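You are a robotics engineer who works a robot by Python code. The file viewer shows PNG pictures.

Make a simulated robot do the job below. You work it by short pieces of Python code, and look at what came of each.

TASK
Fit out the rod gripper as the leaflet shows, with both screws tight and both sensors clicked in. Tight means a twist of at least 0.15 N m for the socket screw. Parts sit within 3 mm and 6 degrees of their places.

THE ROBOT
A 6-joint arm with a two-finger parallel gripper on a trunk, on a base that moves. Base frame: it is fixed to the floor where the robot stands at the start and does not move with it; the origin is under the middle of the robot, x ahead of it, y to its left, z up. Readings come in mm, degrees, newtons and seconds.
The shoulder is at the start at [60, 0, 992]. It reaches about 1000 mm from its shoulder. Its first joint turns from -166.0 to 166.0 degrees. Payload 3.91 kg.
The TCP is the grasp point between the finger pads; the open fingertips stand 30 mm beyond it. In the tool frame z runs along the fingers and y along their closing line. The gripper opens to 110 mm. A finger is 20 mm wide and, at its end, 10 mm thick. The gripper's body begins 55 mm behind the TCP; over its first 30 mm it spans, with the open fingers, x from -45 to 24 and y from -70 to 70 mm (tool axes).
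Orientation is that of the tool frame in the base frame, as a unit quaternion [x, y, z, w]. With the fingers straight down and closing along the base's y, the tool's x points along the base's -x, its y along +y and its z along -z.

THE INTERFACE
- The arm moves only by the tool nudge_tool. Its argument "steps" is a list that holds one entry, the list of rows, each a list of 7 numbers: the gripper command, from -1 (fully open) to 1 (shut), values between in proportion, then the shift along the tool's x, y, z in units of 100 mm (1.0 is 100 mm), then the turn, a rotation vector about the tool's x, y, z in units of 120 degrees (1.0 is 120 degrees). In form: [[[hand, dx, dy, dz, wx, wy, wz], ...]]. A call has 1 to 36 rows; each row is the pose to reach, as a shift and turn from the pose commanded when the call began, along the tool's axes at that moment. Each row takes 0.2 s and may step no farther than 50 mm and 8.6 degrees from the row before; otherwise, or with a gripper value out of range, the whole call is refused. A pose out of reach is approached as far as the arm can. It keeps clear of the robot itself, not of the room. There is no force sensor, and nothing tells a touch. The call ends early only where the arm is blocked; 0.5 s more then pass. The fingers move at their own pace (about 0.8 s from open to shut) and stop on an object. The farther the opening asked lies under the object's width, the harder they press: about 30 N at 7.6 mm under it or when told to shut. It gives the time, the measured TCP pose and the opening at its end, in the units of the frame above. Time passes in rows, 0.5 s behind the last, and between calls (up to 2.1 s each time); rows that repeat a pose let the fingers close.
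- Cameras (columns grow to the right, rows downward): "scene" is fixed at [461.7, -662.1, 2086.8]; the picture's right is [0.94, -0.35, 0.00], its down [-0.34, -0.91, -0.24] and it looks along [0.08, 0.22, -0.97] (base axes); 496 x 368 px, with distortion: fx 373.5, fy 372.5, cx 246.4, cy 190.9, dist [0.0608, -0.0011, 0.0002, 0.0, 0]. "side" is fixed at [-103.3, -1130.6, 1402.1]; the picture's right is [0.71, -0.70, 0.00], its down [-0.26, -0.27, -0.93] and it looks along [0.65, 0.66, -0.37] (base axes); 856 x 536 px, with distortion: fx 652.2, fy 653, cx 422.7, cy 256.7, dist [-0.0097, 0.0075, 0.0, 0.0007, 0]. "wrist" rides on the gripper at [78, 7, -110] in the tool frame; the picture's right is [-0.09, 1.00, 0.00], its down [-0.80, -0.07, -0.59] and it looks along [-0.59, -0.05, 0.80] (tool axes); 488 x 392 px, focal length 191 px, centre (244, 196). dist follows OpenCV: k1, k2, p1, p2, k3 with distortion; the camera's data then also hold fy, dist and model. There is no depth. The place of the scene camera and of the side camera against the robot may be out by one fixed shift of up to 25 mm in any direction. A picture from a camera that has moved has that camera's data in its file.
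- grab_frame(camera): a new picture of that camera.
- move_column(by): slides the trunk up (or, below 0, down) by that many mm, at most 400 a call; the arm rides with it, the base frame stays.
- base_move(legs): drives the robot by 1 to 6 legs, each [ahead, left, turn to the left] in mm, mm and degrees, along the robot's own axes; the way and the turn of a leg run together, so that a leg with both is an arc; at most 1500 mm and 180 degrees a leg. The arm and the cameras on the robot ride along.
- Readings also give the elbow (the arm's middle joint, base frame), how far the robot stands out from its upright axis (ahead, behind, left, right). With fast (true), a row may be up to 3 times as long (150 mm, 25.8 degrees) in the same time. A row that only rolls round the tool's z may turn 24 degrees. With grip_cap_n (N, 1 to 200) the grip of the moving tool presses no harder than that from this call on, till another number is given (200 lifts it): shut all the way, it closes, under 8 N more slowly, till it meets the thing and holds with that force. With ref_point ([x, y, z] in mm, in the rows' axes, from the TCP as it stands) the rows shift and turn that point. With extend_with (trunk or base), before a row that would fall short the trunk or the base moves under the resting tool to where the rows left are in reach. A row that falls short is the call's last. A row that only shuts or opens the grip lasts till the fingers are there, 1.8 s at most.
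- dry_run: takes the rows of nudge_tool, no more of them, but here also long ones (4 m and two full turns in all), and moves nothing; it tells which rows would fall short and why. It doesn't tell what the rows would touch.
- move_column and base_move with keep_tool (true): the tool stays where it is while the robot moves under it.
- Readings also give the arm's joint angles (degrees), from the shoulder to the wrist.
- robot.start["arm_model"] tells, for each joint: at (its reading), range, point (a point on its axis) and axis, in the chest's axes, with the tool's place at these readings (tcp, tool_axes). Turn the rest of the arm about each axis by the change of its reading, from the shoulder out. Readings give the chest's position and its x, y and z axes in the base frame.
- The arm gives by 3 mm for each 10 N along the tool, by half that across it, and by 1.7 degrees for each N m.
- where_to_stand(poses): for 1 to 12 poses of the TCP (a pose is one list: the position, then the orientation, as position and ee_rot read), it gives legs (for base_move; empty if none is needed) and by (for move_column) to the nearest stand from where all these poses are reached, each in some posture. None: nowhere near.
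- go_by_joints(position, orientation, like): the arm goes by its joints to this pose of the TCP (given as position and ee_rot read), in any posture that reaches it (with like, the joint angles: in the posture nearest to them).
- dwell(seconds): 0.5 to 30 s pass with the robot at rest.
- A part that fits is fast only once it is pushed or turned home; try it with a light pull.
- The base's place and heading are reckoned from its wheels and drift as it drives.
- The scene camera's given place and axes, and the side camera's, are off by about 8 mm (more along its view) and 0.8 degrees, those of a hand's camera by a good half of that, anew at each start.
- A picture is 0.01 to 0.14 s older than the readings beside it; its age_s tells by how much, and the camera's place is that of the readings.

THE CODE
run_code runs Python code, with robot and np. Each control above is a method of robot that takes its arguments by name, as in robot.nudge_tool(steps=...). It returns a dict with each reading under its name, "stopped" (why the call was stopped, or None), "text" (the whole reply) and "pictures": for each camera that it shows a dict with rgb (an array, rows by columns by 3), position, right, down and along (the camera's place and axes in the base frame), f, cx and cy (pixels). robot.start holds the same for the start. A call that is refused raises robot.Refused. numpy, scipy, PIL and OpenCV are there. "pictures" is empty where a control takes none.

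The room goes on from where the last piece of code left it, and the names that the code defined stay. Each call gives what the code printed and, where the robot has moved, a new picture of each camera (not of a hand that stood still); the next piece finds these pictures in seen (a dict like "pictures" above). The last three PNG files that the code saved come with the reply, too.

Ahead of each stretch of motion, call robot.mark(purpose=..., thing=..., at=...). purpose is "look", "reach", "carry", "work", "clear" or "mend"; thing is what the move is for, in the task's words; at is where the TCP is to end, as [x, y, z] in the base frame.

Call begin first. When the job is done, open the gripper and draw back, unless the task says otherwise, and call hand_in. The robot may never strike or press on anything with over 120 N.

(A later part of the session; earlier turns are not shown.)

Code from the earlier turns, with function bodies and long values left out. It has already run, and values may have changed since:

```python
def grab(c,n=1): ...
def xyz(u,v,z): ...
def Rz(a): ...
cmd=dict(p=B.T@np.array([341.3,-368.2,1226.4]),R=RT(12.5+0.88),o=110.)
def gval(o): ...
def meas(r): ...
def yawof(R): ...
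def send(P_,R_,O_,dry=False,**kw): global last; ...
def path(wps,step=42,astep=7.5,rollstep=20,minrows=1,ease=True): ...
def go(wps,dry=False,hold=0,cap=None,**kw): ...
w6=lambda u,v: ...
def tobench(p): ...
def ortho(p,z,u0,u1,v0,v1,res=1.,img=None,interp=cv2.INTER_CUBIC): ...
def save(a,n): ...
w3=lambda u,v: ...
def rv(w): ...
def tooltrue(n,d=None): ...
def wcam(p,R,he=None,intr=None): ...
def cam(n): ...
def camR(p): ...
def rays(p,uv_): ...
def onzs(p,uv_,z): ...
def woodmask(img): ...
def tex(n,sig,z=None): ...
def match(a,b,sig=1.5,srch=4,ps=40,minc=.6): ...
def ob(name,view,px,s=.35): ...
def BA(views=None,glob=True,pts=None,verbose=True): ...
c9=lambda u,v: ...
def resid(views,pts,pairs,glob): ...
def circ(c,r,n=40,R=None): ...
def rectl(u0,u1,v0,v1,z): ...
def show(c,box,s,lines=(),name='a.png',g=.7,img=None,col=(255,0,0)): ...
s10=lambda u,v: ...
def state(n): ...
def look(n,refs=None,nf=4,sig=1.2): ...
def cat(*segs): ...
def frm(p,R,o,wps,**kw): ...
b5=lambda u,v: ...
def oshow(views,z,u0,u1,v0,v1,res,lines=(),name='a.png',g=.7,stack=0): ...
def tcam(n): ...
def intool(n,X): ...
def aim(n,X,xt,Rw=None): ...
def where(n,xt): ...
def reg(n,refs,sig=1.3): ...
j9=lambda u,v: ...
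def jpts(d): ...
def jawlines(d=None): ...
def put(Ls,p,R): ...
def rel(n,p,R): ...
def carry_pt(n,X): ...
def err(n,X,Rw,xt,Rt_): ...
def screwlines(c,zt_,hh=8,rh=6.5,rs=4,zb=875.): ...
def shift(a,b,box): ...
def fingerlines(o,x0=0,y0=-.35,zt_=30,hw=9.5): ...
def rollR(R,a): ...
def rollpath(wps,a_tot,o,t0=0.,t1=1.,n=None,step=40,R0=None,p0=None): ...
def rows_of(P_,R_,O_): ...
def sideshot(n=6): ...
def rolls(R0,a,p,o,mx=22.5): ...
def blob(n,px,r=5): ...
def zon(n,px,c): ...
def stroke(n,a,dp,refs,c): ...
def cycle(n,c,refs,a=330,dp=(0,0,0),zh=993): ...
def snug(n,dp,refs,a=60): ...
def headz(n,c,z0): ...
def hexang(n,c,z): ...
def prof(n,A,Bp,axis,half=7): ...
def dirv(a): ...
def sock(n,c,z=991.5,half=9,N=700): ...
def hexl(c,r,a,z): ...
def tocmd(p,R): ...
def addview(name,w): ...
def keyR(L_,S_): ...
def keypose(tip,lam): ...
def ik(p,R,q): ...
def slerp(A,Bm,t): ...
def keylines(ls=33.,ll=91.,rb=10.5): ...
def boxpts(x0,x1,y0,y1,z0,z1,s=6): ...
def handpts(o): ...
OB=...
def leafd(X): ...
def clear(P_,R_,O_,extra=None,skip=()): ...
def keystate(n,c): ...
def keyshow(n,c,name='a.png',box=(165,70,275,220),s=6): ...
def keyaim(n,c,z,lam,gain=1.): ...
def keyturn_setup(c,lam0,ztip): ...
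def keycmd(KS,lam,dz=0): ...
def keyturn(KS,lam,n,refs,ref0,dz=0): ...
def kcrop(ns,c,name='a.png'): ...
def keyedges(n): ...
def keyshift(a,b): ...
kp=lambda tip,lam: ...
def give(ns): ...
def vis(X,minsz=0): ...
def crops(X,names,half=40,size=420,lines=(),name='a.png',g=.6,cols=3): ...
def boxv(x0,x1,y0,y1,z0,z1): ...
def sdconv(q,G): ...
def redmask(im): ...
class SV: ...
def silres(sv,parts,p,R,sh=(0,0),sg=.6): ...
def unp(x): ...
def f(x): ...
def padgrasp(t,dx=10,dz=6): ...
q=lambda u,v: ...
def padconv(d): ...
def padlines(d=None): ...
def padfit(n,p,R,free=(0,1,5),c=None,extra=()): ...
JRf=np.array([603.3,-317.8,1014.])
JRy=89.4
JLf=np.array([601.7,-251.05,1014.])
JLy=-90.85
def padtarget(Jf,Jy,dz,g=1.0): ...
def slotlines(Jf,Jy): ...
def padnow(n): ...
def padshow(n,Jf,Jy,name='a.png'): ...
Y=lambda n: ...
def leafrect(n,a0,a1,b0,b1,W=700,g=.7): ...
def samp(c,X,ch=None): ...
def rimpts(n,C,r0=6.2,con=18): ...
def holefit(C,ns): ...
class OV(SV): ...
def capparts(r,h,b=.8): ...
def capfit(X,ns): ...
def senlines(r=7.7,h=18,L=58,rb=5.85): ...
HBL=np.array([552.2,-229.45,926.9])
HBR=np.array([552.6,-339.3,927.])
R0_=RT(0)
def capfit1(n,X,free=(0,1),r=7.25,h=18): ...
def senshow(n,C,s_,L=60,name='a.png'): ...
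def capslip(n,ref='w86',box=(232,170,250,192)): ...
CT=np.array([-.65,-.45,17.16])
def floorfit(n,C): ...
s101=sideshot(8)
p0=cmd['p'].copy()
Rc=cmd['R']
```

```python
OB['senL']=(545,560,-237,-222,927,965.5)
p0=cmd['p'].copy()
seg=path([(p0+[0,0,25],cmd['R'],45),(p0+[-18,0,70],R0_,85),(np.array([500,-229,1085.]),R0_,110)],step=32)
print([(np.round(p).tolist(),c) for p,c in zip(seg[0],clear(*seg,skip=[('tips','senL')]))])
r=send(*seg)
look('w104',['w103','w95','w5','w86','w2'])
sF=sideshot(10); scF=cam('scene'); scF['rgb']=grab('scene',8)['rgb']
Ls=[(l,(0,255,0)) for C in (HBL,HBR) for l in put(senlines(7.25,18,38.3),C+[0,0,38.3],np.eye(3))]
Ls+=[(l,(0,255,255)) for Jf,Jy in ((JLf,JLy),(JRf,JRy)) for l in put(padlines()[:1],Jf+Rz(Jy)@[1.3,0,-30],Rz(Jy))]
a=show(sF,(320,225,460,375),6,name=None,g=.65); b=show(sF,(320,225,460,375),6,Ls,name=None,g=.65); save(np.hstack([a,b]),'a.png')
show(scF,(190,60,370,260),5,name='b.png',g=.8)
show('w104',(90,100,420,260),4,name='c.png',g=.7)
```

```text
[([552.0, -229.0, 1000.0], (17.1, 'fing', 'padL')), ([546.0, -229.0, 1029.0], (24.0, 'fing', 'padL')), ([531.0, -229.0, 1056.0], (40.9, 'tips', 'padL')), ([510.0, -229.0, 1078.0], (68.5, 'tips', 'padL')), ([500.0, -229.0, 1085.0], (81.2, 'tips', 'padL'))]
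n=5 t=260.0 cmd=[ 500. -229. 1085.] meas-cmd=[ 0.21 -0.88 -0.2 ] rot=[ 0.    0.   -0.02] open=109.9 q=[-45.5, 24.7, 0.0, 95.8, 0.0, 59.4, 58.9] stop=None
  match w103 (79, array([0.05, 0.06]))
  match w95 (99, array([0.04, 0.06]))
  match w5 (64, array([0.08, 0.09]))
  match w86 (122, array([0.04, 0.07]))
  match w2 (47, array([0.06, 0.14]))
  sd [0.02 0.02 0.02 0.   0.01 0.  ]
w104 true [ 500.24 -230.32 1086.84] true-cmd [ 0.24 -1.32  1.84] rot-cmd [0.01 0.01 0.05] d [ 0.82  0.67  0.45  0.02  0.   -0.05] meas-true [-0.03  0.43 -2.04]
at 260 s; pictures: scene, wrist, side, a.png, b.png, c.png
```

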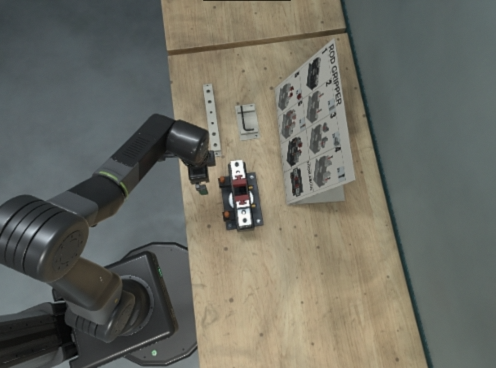

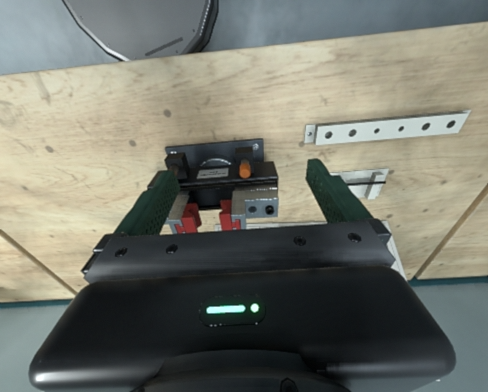

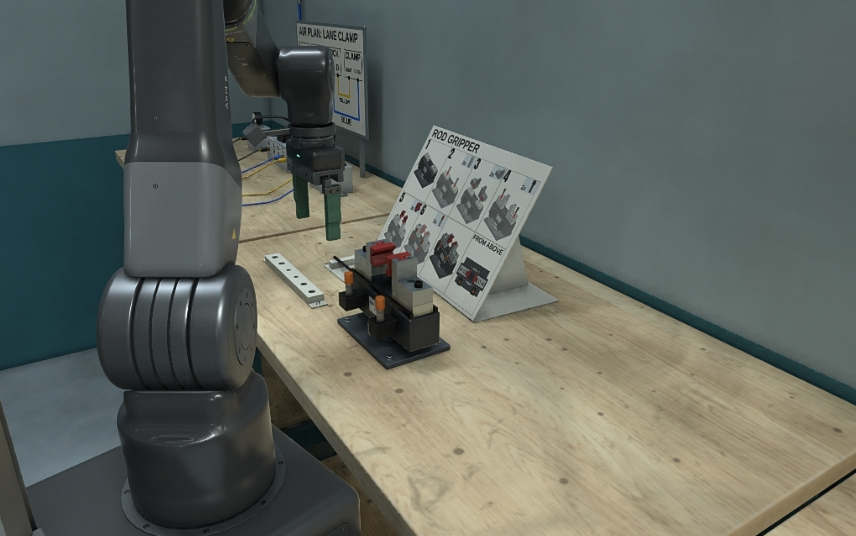

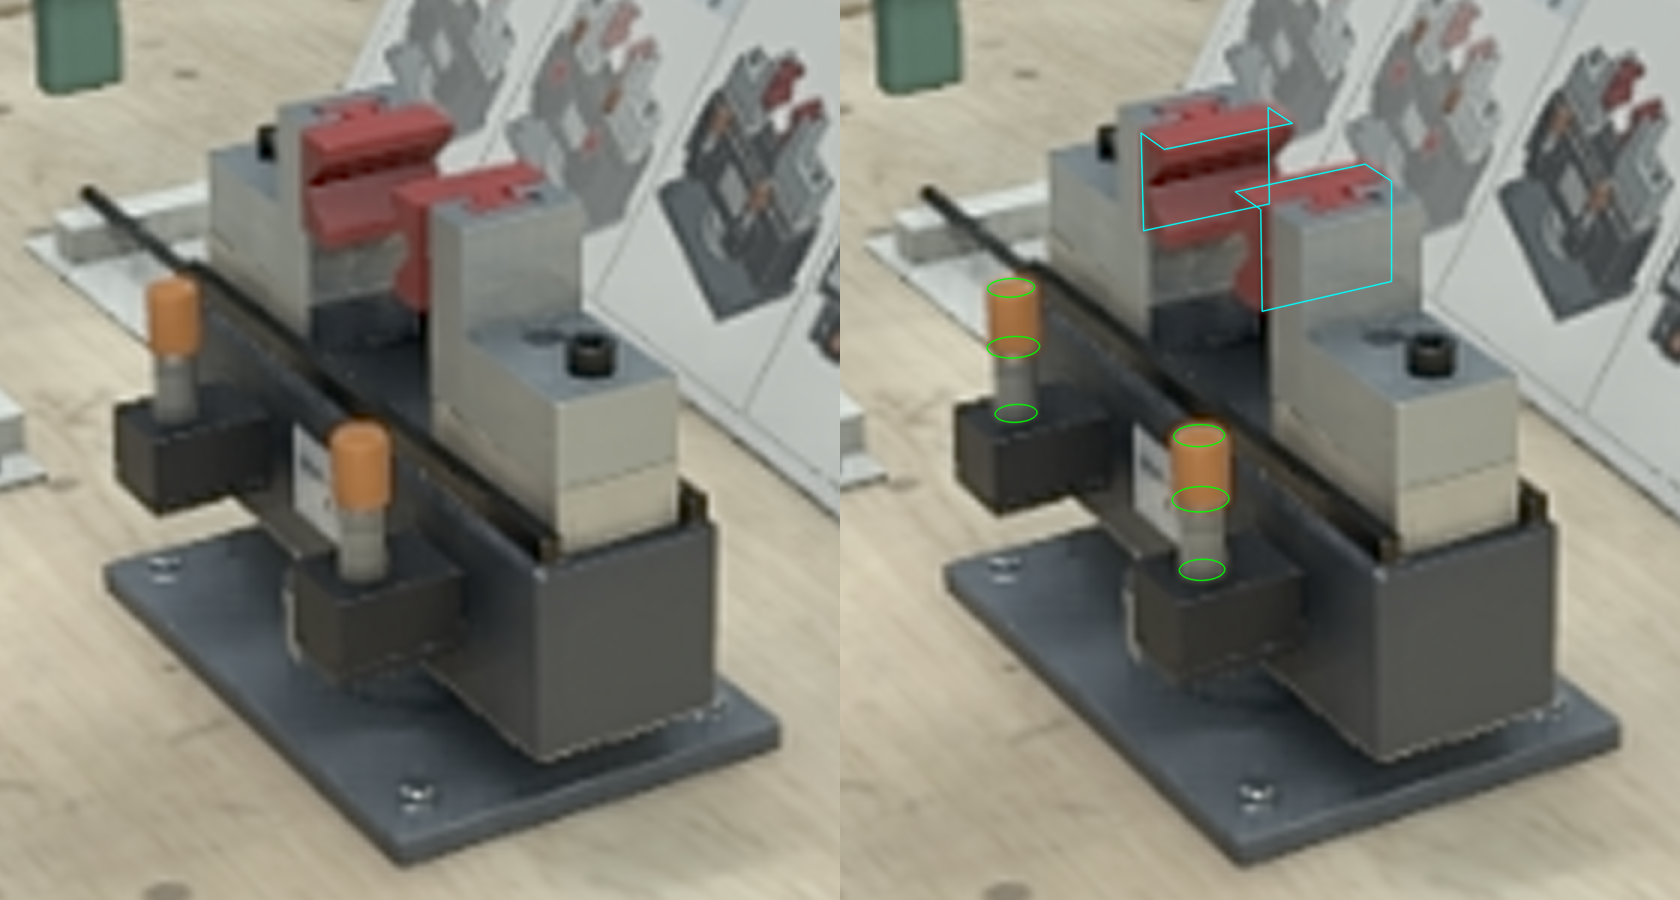

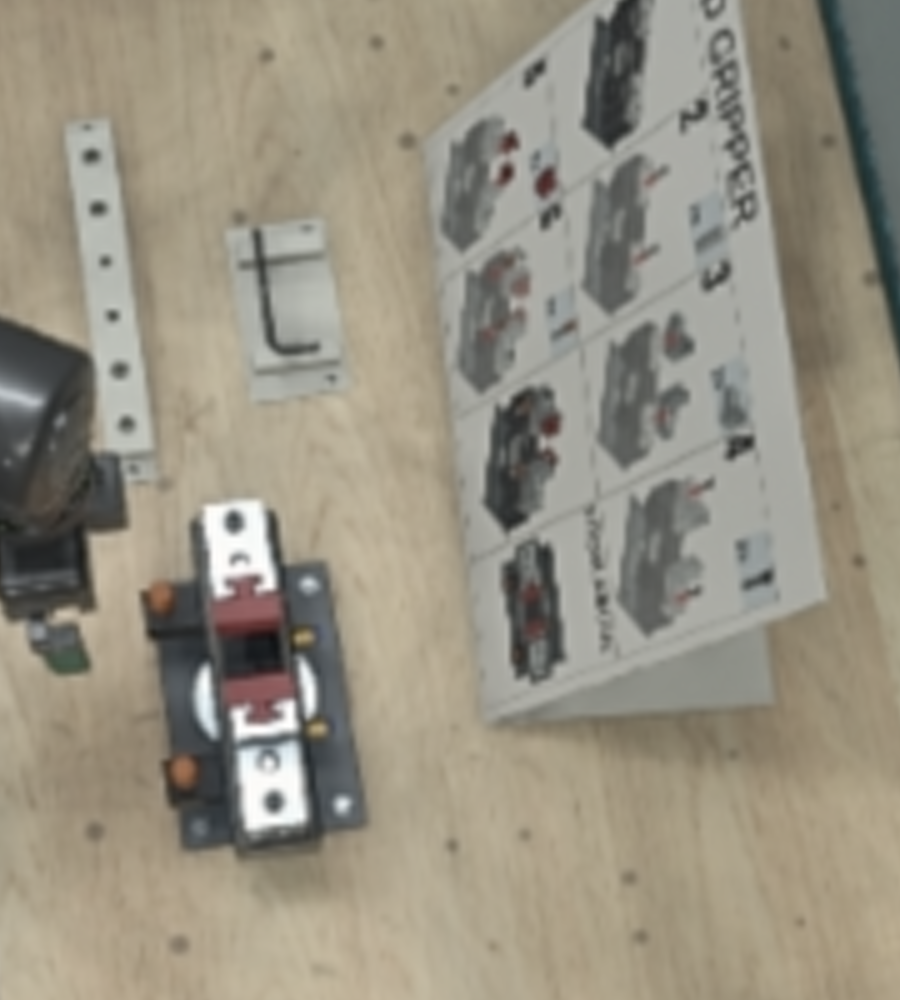

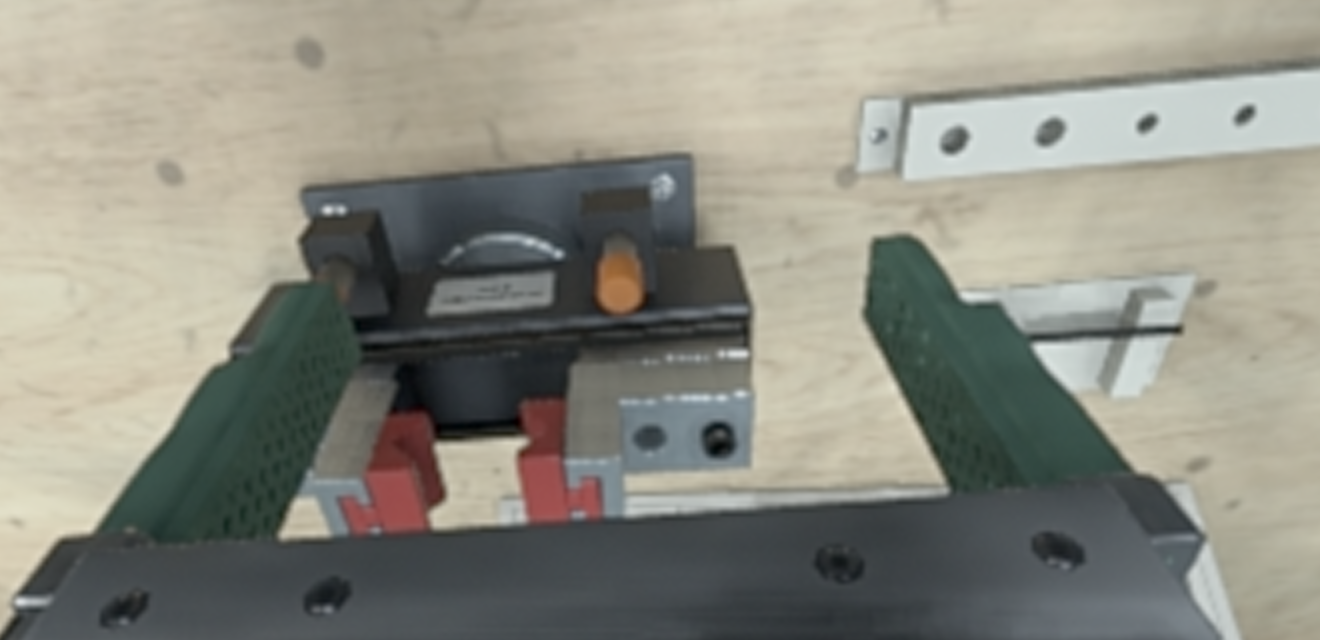

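Request:
hand_in()

```text
Handed in.
```

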